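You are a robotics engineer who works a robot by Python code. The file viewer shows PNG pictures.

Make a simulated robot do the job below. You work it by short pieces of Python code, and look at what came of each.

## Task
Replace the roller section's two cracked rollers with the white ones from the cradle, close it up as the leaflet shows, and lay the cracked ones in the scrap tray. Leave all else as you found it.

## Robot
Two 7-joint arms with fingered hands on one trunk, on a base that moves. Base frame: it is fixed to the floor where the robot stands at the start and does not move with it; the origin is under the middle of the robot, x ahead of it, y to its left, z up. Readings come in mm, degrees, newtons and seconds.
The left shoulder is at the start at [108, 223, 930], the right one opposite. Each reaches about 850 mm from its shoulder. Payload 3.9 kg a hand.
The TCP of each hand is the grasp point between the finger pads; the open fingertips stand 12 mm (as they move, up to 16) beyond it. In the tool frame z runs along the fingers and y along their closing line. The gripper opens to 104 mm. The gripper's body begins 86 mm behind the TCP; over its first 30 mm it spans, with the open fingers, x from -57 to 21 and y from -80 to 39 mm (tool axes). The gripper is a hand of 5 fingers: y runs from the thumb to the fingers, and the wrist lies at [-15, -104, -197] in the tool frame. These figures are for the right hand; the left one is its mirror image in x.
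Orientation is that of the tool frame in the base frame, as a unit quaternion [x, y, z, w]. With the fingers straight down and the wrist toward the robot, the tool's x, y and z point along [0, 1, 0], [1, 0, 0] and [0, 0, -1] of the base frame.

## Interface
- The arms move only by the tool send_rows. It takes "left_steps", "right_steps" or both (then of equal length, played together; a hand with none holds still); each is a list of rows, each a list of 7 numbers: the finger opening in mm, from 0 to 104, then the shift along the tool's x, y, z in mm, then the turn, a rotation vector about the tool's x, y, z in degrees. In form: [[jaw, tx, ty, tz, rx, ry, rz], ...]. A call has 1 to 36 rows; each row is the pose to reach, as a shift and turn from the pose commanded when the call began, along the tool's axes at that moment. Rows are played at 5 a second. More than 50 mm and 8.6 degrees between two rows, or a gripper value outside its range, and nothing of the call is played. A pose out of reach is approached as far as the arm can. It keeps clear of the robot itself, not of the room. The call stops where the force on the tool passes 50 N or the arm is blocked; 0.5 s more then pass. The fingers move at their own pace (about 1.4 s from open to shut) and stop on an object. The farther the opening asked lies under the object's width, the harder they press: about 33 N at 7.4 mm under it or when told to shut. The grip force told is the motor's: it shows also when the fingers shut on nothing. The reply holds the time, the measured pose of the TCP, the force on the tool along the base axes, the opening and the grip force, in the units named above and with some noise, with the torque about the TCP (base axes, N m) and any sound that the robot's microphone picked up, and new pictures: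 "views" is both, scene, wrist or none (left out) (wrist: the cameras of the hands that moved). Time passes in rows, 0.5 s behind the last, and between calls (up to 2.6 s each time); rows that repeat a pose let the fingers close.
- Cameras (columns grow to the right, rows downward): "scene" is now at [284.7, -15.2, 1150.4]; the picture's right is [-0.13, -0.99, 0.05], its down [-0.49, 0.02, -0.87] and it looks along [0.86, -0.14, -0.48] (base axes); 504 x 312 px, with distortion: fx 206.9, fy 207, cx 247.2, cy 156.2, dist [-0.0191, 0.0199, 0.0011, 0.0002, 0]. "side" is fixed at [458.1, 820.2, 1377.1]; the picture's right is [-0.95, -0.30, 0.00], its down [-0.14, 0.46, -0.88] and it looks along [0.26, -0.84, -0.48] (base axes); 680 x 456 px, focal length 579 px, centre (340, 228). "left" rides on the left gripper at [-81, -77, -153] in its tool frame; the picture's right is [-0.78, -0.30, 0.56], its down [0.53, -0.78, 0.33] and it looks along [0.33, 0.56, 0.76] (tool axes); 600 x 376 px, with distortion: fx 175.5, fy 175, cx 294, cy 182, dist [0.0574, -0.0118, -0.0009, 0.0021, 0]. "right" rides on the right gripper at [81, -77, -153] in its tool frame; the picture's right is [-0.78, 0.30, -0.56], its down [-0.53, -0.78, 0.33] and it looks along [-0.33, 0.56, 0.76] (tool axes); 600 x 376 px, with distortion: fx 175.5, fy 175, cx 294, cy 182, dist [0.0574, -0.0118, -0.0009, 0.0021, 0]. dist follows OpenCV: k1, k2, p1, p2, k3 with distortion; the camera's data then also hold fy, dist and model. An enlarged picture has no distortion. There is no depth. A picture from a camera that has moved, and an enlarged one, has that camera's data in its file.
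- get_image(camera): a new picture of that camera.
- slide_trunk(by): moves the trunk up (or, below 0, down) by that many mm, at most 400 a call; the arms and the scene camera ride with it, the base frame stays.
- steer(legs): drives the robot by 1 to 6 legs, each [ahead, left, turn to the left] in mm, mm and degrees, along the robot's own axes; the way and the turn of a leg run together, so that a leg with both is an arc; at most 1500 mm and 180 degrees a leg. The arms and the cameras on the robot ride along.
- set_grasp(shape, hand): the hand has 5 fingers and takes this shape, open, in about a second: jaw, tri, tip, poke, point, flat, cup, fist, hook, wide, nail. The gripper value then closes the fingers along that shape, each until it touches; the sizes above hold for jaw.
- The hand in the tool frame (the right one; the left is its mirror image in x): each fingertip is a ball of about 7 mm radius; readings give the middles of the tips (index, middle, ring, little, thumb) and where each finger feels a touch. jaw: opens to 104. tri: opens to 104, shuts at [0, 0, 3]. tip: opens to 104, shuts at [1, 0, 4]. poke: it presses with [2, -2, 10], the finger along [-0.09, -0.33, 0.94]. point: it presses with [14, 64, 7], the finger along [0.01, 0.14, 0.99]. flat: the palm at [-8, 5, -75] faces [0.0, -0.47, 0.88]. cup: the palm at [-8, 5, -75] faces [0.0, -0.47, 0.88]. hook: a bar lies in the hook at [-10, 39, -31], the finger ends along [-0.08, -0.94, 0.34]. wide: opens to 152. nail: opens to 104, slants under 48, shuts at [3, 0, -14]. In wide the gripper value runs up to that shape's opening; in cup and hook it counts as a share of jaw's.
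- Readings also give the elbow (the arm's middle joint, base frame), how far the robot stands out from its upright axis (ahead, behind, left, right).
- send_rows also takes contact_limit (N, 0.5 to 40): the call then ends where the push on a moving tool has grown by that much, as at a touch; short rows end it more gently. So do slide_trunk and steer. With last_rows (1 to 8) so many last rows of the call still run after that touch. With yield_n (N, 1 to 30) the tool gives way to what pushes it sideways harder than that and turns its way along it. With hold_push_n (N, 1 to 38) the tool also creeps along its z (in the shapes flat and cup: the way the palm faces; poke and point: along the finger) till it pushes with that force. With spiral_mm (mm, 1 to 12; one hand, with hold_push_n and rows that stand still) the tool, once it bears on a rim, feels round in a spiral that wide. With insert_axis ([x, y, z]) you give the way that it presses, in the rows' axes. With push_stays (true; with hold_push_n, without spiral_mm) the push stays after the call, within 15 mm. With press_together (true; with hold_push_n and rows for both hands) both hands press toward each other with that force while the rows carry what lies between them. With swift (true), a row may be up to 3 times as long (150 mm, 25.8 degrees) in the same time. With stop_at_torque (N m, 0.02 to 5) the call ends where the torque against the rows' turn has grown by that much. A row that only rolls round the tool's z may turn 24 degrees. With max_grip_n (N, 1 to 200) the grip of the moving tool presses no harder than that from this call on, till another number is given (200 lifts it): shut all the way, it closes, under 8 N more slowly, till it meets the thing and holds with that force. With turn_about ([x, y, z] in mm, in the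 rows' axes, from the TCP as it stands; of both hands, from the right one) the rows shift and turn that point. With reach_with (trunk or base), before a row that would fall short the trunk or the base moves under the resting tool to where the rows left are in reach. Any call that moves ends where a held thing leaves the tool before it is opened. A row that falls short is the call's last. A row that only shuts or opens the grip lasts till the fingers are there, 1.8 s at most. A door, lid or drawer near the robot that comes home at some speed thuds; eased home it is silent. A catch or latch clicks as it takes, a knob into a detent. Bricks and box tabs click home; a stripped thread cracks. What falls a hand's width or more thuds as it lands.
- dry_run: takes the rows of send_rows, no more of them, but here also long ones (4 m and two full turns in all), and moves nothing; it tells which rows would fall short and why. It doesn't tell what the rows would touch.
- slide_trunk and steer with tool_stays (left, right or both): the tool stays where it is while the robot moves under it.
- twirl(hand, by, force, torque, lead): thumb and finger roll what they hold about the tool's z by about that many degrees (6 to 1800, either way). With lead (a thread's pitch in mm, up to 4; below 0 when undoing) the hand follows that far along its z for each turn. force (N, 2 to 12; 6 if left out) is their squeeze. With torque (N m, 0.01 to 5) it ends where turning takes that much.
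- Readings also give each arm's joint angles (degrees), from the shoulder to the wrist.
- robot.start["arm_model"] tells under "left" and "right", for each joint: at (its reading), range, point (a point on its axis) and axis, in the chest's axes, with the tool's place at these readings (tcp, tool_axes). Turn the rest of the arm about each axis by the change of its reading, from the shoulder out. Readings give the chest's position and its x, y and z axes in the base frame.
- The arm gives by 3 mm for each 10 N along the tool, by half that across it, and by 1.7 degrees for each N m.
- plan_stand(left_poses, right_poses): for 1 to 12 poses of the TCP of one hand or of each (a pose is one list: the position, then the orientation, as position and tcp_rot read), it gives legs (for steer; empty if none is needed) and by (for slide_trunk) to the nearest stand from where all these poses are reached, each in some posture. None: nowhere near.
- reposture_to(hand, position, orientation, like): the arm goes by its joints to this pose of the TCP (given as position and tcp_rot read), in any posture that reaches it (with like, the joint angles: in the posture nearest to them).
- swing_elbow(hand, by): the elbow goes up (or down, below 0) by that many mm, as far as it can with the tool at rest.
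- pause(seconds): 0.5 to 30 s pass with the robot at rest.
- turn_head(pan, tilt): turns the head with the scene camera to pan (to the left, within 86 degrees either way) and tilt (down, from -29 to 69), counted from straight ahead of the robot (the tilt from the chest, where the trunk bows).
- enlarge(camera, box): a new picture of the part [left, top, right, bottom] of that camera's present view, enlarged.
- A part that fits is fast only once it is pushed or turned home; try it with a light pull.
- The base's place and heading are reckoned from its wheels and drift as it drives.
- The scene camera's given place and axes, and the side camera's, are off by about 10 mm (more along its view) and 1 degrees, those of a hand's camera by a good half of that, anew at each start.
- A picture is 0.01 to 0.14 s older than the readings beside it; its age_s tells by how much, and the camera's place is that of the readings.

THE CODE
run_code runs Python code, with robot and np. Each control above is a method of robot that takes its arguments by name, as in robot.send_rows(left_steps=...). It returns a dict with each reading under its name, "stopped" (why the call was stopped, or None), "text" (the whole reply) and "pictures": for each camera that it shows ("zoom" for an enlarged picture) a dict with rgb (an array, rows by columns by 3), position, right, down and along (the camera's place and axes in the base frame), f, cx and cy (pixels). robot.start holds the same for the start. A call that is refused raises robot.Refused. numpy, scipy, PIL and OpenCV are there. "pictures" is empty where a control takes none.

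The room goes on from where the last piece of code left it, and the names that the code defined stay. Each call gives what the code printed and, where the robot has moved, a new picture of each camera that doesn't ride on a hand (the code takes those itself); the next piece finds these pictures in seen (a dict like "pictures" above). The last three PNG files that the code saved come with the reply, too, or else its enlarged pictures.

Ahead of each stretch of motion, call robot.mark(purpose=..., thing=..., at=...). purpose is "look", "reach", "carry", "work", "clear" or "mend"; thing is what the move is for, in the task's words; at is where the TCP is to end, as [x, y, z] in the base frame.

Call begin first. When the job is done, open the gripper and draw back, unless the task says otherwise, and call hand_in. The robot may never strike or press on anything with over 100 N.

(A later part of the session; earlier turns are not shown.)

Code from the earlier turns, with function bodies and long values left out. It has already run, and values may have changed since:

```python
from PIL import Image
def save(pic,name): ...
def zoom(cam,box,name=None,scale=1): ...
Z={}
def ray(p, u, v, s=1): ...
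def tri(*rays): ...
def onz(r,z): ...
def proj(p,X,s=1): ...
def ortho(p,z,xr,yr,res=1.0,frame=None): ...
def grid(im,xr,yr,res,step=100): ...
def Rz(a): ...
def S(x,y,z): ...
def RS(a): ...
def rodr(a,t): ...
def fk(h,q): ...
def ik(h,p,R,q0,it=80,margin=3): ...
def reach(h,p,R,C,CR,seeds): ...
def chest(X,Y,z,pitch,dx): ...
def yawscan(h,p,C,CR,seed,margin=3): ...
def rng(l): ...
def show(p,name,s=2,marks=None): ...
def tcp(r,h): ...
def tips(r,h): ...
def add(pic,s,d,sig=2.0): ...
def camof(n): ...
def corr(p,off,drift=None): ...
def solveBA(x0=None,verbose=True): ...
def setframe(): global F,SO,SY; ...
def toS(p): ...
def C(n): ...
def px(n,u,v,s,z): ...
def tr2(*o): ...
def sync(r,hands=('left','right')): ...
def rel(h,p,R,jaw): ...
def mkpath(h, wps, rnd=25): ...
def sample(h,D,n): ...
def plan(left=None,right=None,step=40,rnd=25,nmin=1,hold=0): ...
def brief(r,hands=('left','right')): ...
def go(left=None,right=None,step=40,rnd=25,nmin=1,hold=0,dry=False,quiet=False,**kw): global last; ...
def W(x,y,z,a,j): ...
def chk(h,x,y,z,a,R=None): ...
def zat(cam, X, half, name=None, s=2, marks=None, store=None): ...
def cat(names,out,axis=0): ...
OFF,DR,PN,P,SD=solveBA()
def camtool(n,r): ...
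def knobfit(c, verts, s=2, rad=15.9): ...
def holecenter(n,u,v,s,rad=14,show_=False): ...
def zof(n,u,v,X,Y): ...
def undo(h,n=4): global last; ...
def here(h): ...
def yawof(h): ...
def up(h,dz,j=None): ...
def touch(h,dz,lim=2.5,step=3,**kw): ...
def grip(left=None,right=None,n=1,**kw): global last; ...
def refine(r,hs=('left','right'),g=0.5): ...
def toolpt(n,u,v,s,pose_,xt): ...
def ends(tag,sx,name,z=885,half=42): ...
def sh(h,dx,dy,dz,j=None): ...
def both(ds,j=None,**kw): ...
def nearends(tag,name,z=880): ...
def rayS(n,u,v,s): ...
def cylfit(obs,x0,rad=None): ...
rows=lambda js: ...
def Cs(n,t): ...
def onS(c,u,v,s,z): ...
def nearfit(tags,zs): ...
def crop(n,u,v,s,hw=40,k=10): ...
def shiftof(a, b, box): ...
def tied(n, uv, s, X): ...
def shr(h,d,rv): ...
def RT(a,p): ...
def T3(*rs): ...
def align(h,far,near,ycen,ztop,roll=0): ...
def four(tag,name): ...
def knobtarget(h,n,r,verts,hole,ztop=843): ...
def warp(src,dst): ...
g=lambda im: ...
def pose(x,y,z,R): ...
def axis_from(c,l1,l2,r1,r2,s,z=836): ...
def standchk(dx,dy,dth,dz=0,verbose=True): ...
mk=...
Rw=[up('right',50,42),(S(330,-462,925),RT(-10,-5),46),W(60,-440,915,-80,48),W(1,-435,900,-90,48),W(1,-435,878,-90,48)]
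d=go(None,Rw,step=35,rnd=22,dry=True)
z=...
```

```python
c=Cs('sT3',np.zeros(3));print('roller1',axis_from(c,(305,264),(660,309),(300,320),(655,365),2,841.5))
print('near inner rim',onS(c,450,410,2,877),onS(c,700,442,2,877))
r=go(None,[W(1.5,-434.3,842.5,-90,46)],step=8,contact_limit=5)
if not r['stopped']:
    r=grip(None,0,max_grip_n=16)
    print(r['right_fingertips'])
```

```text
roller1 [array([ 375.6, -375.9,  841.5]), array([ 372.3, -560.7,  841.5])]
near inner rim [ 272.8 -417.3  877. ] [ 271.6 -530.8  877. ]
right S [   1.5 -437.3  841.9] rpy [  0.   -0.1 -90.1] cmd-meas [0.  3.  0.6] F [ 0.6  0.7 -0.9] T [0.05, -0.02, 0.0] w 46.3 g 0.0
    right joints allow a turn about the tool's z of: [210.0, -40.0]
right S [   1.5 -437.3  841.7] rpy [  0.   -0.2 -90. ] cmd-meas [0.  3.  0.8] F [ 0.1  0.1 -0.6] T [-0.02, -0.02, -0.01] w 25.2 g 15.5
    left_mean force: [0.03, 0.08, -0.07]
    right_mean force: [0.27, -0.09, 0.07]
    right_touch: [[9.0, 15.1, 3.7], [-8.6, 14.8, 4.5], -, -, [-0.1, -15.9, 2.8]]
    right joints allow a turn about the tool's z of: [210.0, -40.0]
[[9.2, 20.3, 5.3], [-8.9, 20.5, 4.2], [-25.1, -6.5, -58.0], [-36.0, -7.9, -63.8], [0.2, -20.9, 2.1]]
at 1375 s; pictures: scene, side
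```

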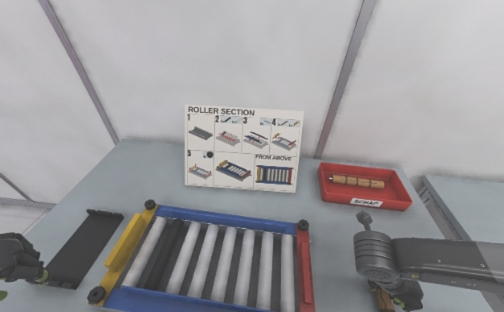

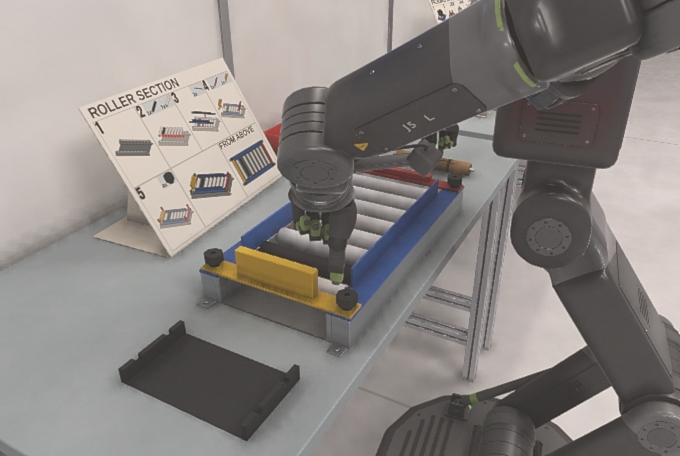

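```python
robot.mark(purpose="carry", thing="second cracked roller to the scrap tray", at=list(map(float,S(322,-467,849))))
Rw=[up('right',60,0),W(70,-445,925,-72,0),(S(290,-463,930),RT(-8,2),0),(S(324,-467,920),RT(0,2),0),(S(324,-467,893),RT(0,2),0)]
d=go(None,Rw+[(S(324,-467,845),RT(0,2),0)],step=28,rnd=20,dry=True)
if 'every row' in d['text']:
    r=go(None,Rw,step=28,rnd=20,hold=1);rt4=r
    z=zoom('right',[100,110,500,360]);Z['rT4']=z;show(corr(z,OFF['right']),'b.png',2,mk+[S(374,y,841.5) for y in(-376,-468)])
    zat('scene',S(347,-468,870),70,'a.png',2,mk,'sT4')
```

```text
25 rows: every row is in reach
right fingertips at the last pose, as now bent (base frame): [[966.0, -588.0, 839.0], [963.0, -606.0, 839.0], [935.0, -617.0, 902.0], [933.0, -628.0, 908.0], [924.0, -589.0, 842.0]]
right S [ 322.5 -469.3  891.7] rpy [0.2 2.1 0.2] cmd-meas [1.5 2.3 1.3] F [-0.   0.2 -1.6] T [-0.0, 0.01, -0.03] w 25.0 g 16.4
    right_touch: [[10.3, 14.2, 4.5], [-9.7, 13.9, 3.9], -, -, [-0.6, -16.7, 3.2]]
    right joints allow a turn about the tool's z of: [110.0, 0.0]
at 1380 s; pictures: scene, side, b.png, a.png
```

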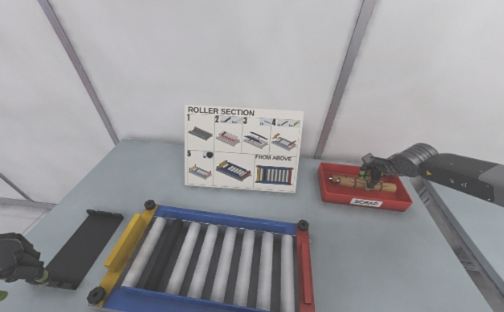

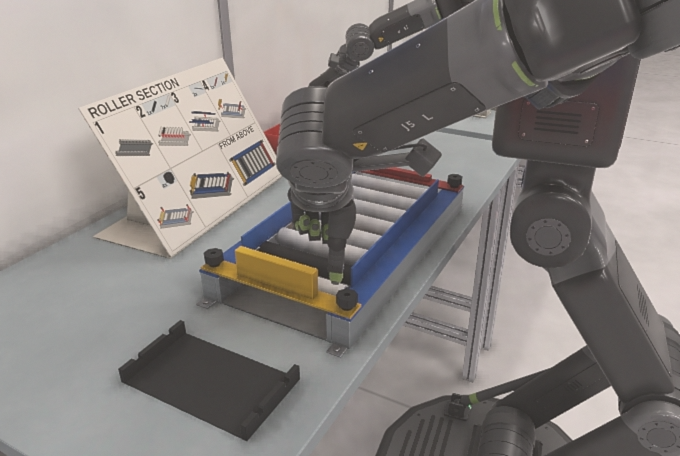

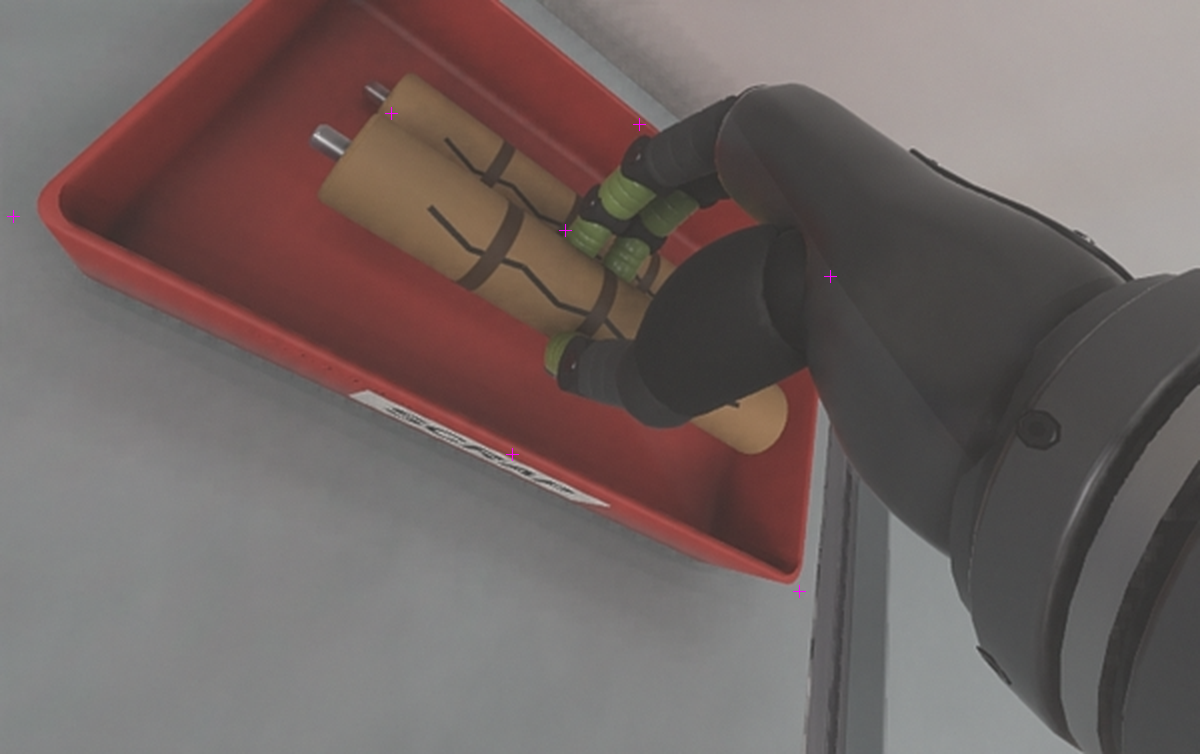

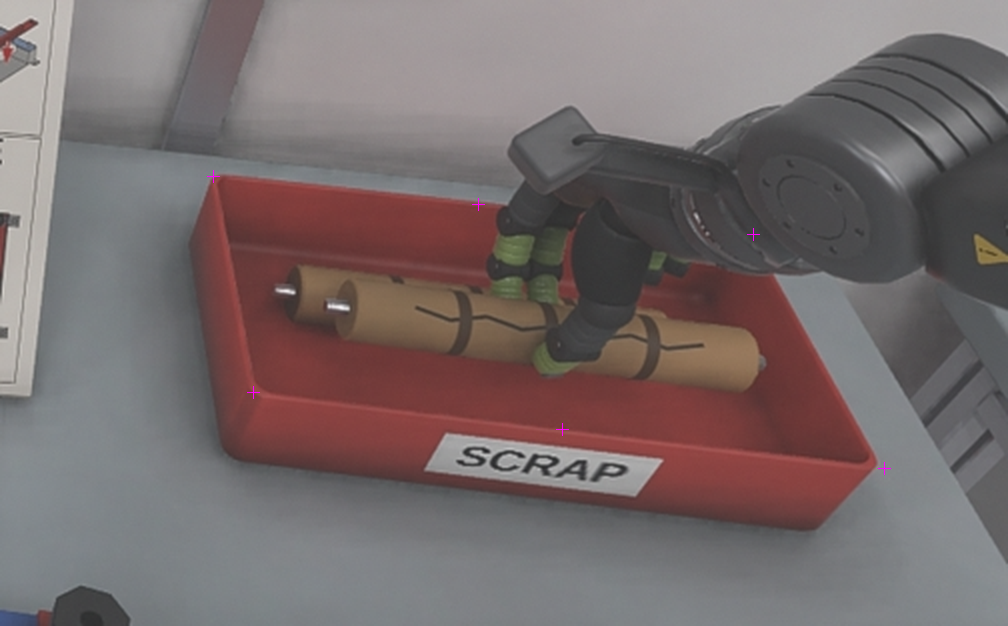

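```python
r=go(None,[(S(325,-467,838),RT(0,2),0)],step=5,contact_limit=3)
z=zoom('right',[100,110,500,360]);Z['rT5']=z;show(corr(z,OFF['right']),'b.png',2)
zat('scene',S(347,-468,870),70,'a.png',2,mk,'sT5')
```

```text
STOPPED: stopped in row 12 (right hand): the force on the tool changed by as much as was asked; the commanded pose now lies on the row's line, as far along as the tool got
right S [ 324.8 -467.4  845.9] rpy [0.2 2.1 0.2] cmd-meas [0. 0. 0.] F [-0.8  0.6 -0.5] T [0.02, 0.02, -0.06] w 25.0 g 16.1
    right_touch: [[8.4, 13.7, 3.7], [-7.4, 14.2, 3.7], -, -, [0.5, -16.8, 3.2]]
    right joints allow a turn about the tool's z of: [100.0, 0.0]
    stopped in row 12 (right hand): the force on the tool changed by as much as was asked; the commanded pose now lies on the row's line, as far along as the tool got
at 1383 s; pictures: scene, side, b.png, a.png
```

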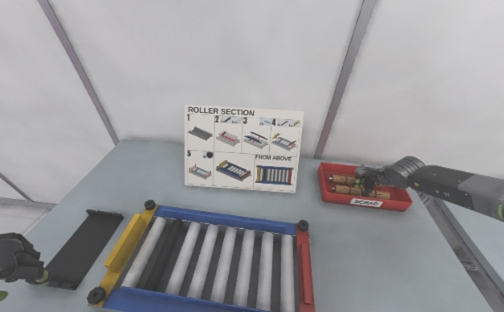

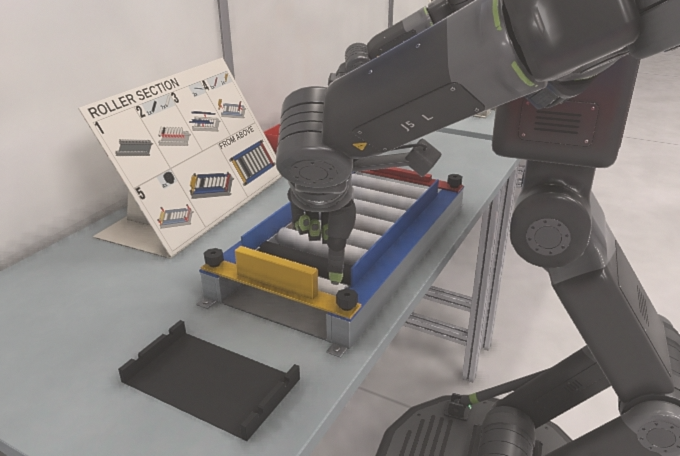

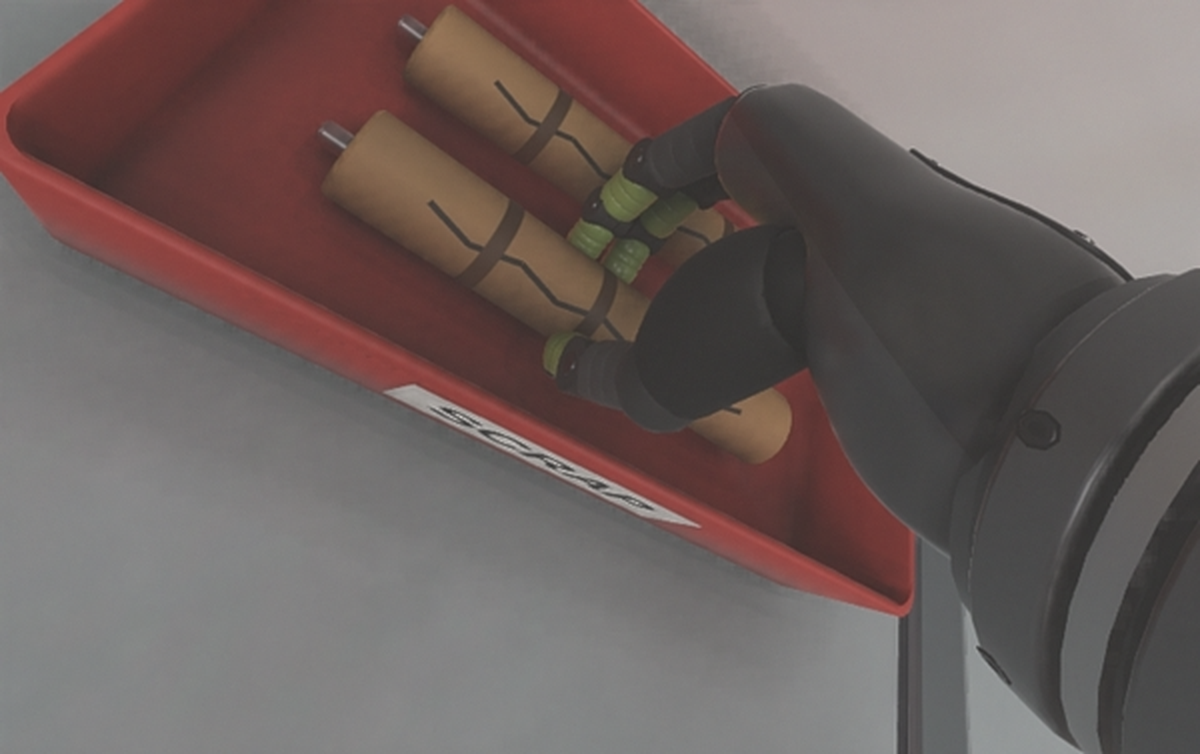

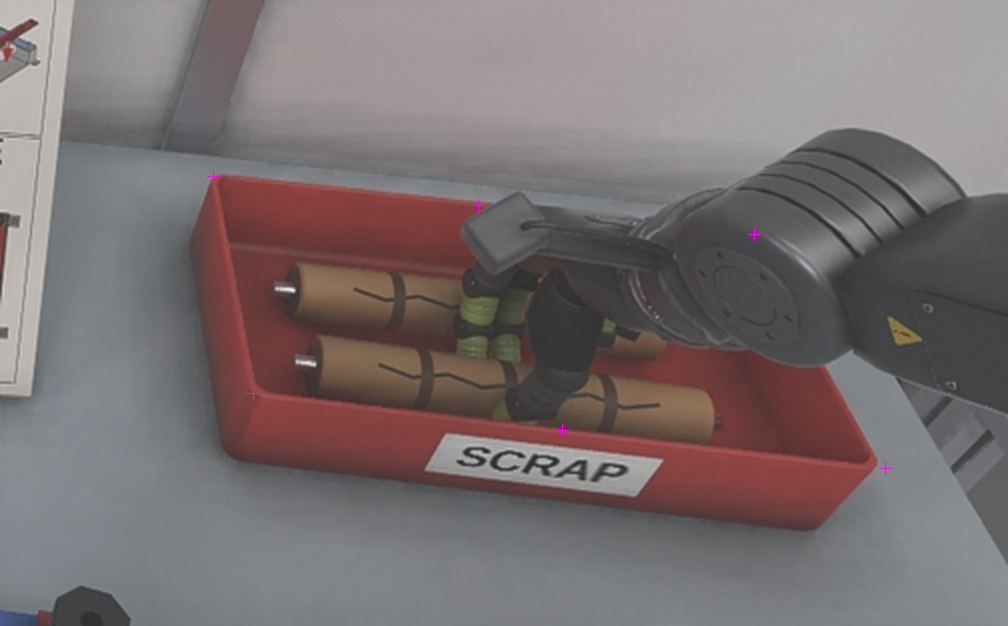

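```python
robot.mark(purpose="clear", thing="second cracked roller", at=list(map(float,S(90,-500,1000))))
r=grip(None,37)
r=go(None,[up('right',55,37)],step=14)
sync(r,['left'])
Rw=[(S(300,-470,945),RT(-5,0),55),W(90,-500,1000,-30,100)]
Lw=[W(-145,330,1005,-62,55),W(-155,400,1020,-62,100)]
d=go(Lw,Rw,step=35,dry=True)
if 'every row' in d['text']:
    r=go(Lw,Rw,step=35,hold=1)
    zat('scene',S(347,-468,870),70,'a.png',2,None,'sT6')
    zat('side',S(0,0,870),170,'b.png',2,None,'dEnd')
    zat('scene',S(310,-20,950),70,'c.png',2.5,None,'sLeaf')
```

```text
right S [ 324.3 -467.4  846.3] rpy [0.2 2.1 0.2] cmd-meas [ 0.5 -0.  -0.4] F [-1.2  0.9  1. ] T [0.01, -0.04, -0.02] w 38.4 g 0.0
    left_mean force: [0.09, 0.08, 0.02]
    right_mean force: [-0.34, 0.18, 0.17]
    right_touch: [-, [-8.7, 47.5, -3.0], -, -, -]
    right joints allow a turn about the tool's z of: [100.0, 0.0]
right S [ 324.4 -466.6  900.2] rpy [0.2 2.1 0.2] cmd-meas [ 0.5 -0.8  0.7] F [-0.3  0.1 -0.2] T [0.04, -0.02, -0.01] w 37.2 g 0.0
    right joints allow a turn about the tool's z of: [110.0, -10.0]
10 rows: every row is in reach
left fingertips at the last pose, as now bent (base frame): [[652.0, 323.0, 1016.0], [651.0, 357.0, 1067.0], [666.0, 364.0, 1075.0], [676.0, 369.0, 1082.0], [636.0, 378.0, 1017.0]]
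right fingertips at the last pose, as now bent (base frame): [[733.0, -590.0, 996.0], [723.0, -604.0, 996.0], [688.0, -594.0, 1055.0], [680.0, -601.0, 1062.0], [689.0, -562.0, 997.0]]
left S [-156.6  401.  1019.6] rpy [  0.1  -0.4 -62. ] cmd-meas [ 1.6 -1.   0.4] F [-0.4 -0.4  0. ] T [-0.02, -0.0, -0.02] w 94.1 g 0.0
right S [  89.3 -499.7 1000.9] rpy [ -0.2  -0.1 -30. ] cmd-meas [ 0.7 -0.3 -0.9] F [ 0.5 -0.1  1. ] T [0.0, -0.02, -0.01] w 96.8 g 0.1
    left joints allow a turn about the tool's z of: [90.0, -90.0]
    right joints allow a turn about the tool's z of: [300.0, -40.0]
at 1394 s; pictures: scene, side, a.png, b.png, c.png
```

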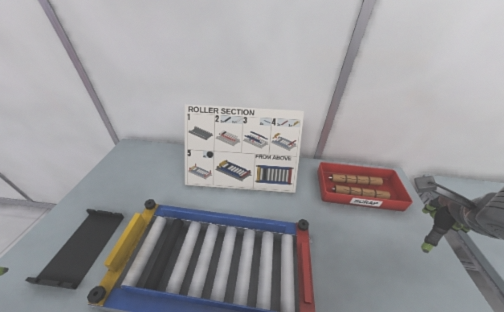

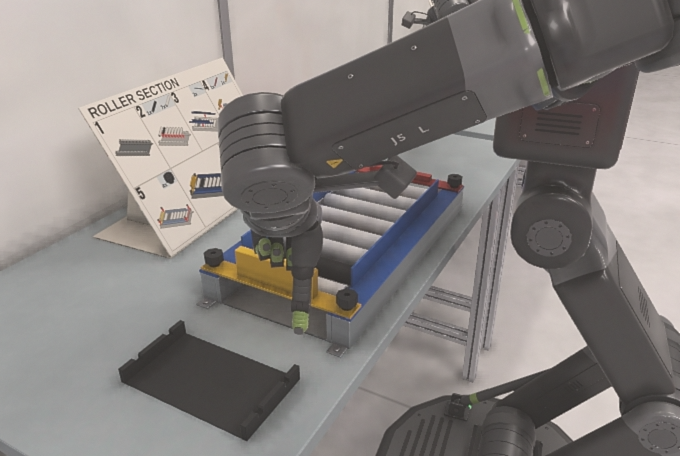

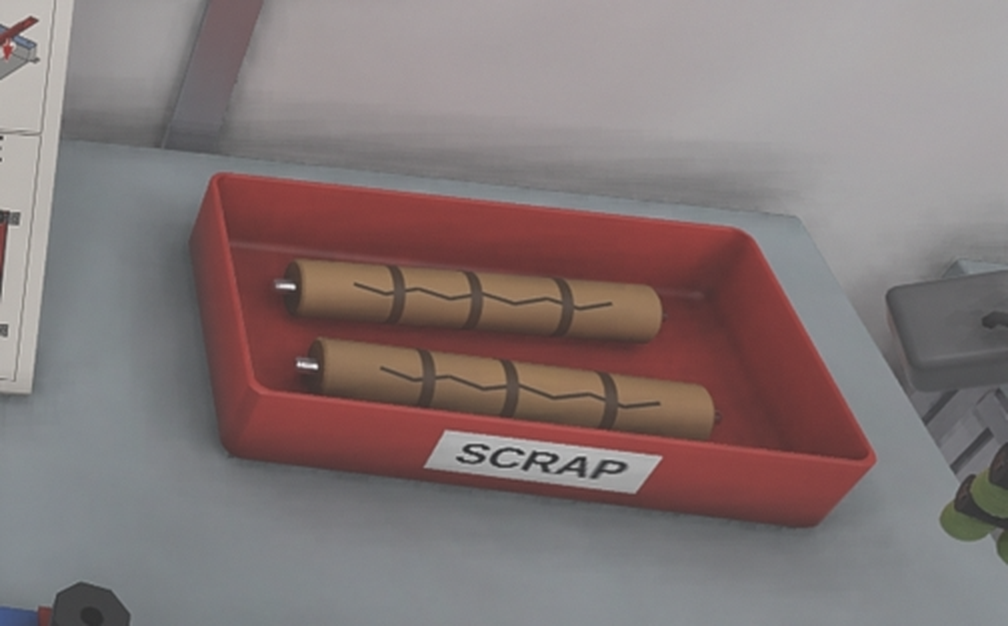

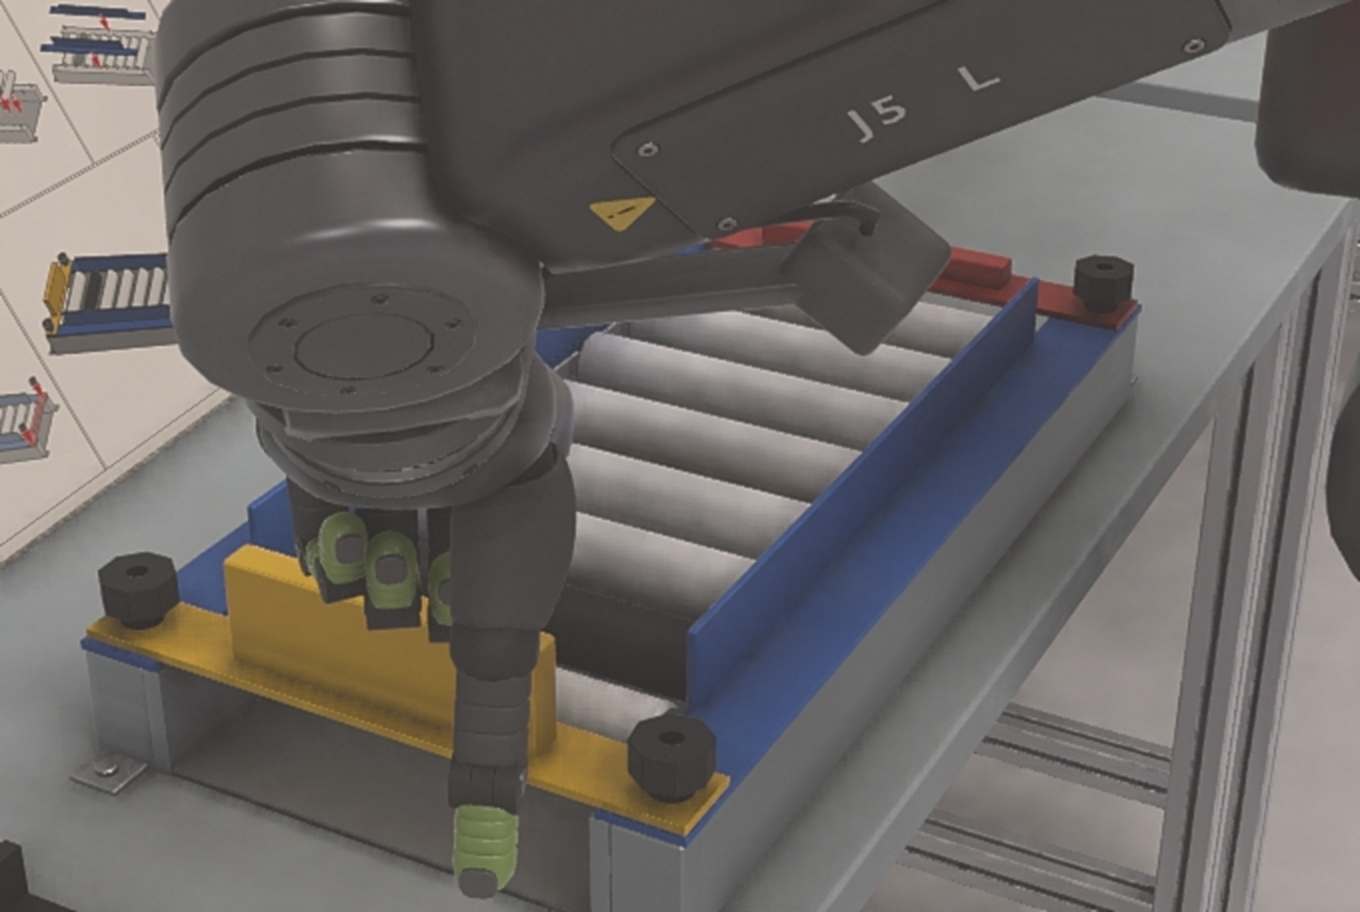

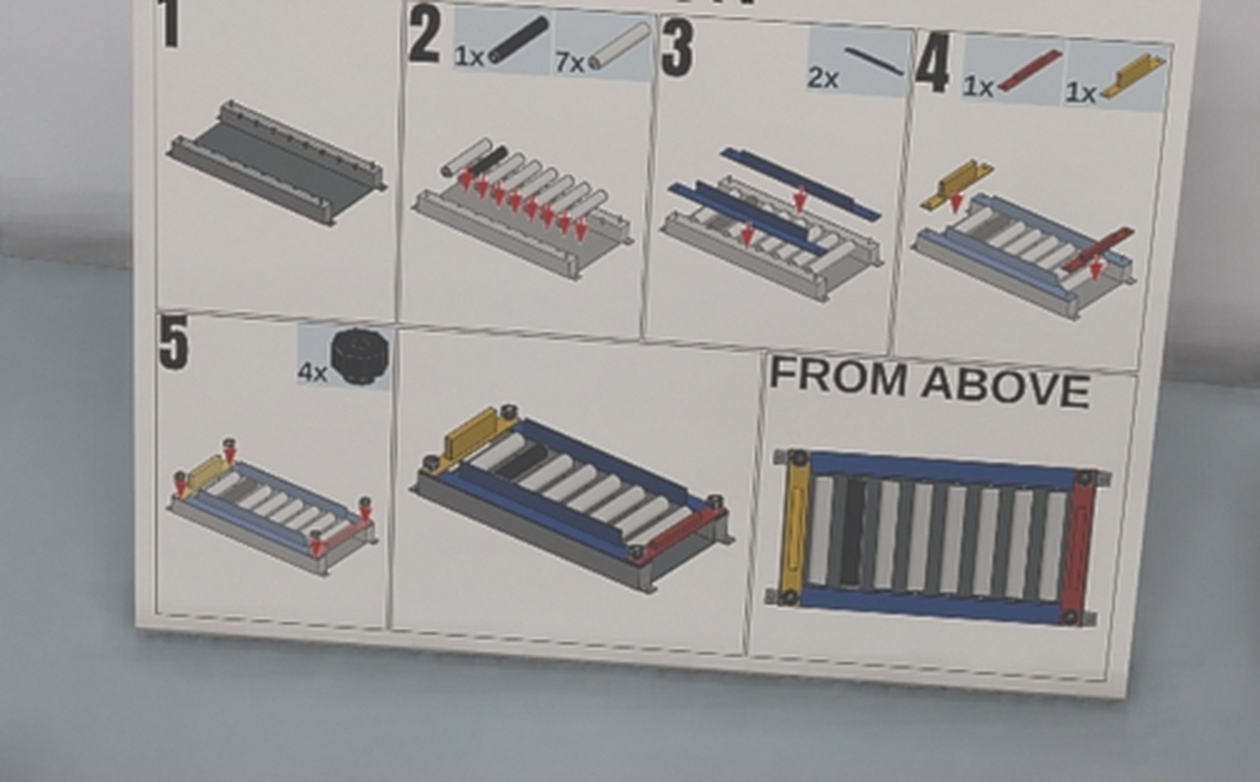

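```python
p=robot.get_image(camera='side')['pictures']['side']
Image.fromarray(np.concatenate([robot.start['pictures']['side']['rgb'],p['rgb']],1)).save('a.png')
z=zoom('scene',[70,165,330,312]);show(z,'b.png',2.5)
zat('scene',S(347,-468,870),70,None,2,None,'sT7')
print(shiftof('sT6','sT7',(170,125,320,175)))
```

```text
([-0.0, 0.0], 0.998921811580658)
at 1399 s; pictures: a.png, b.png
```

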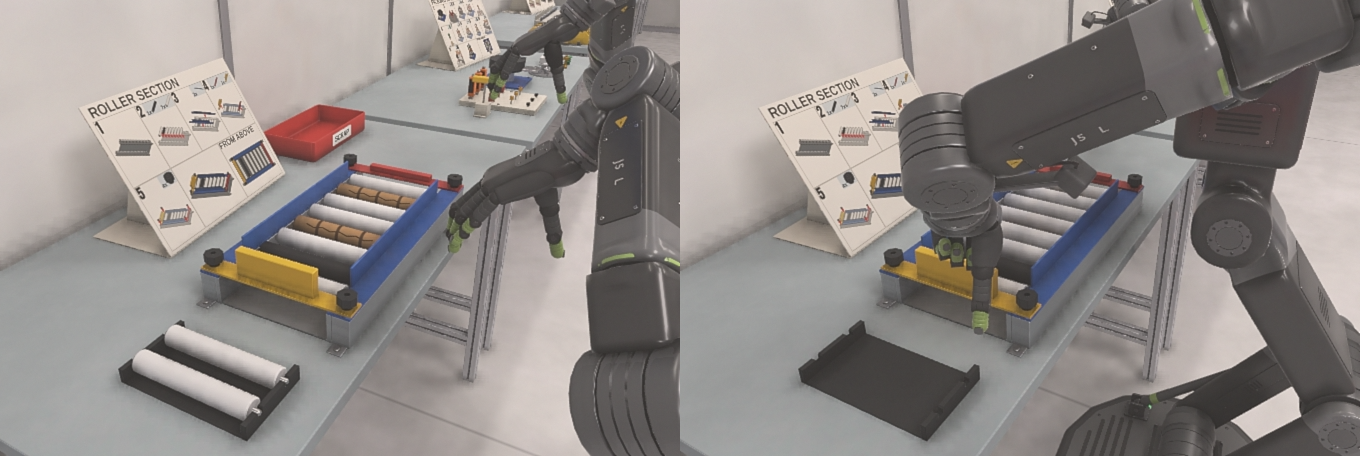

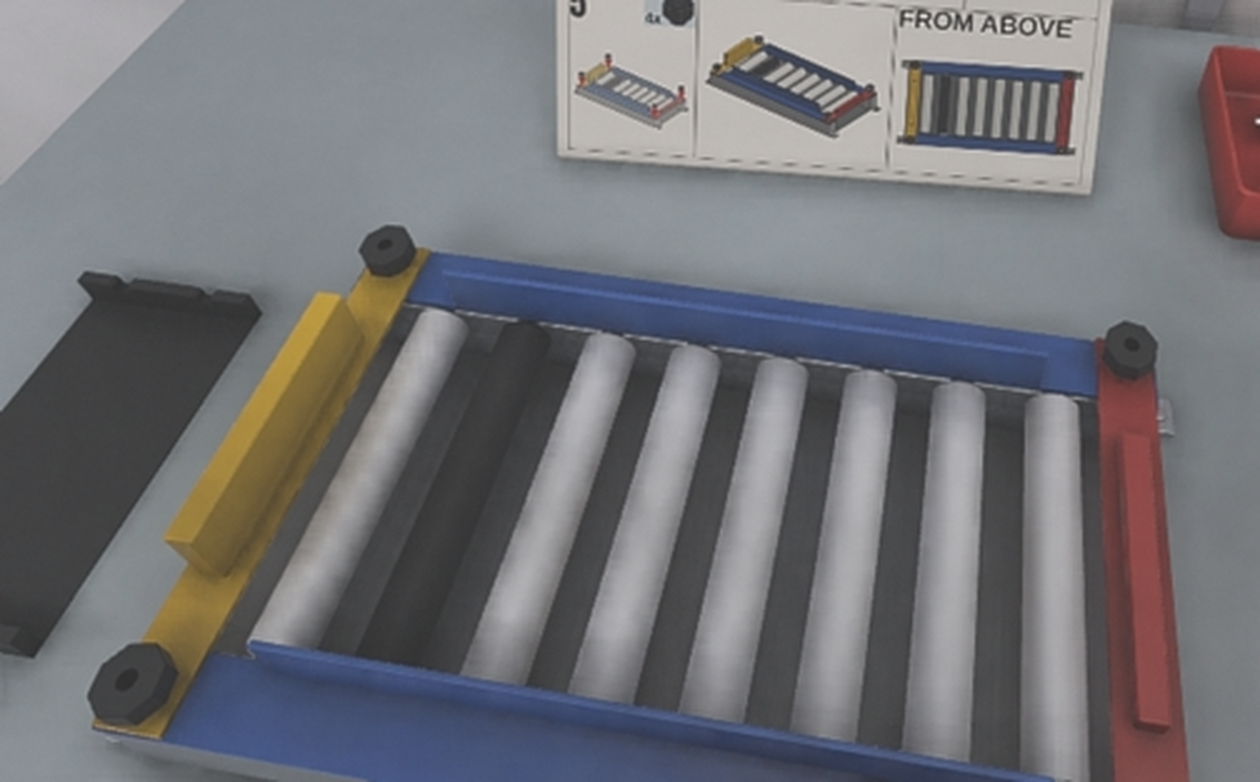

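Request:
hand_in()

```text
Handed in.
```

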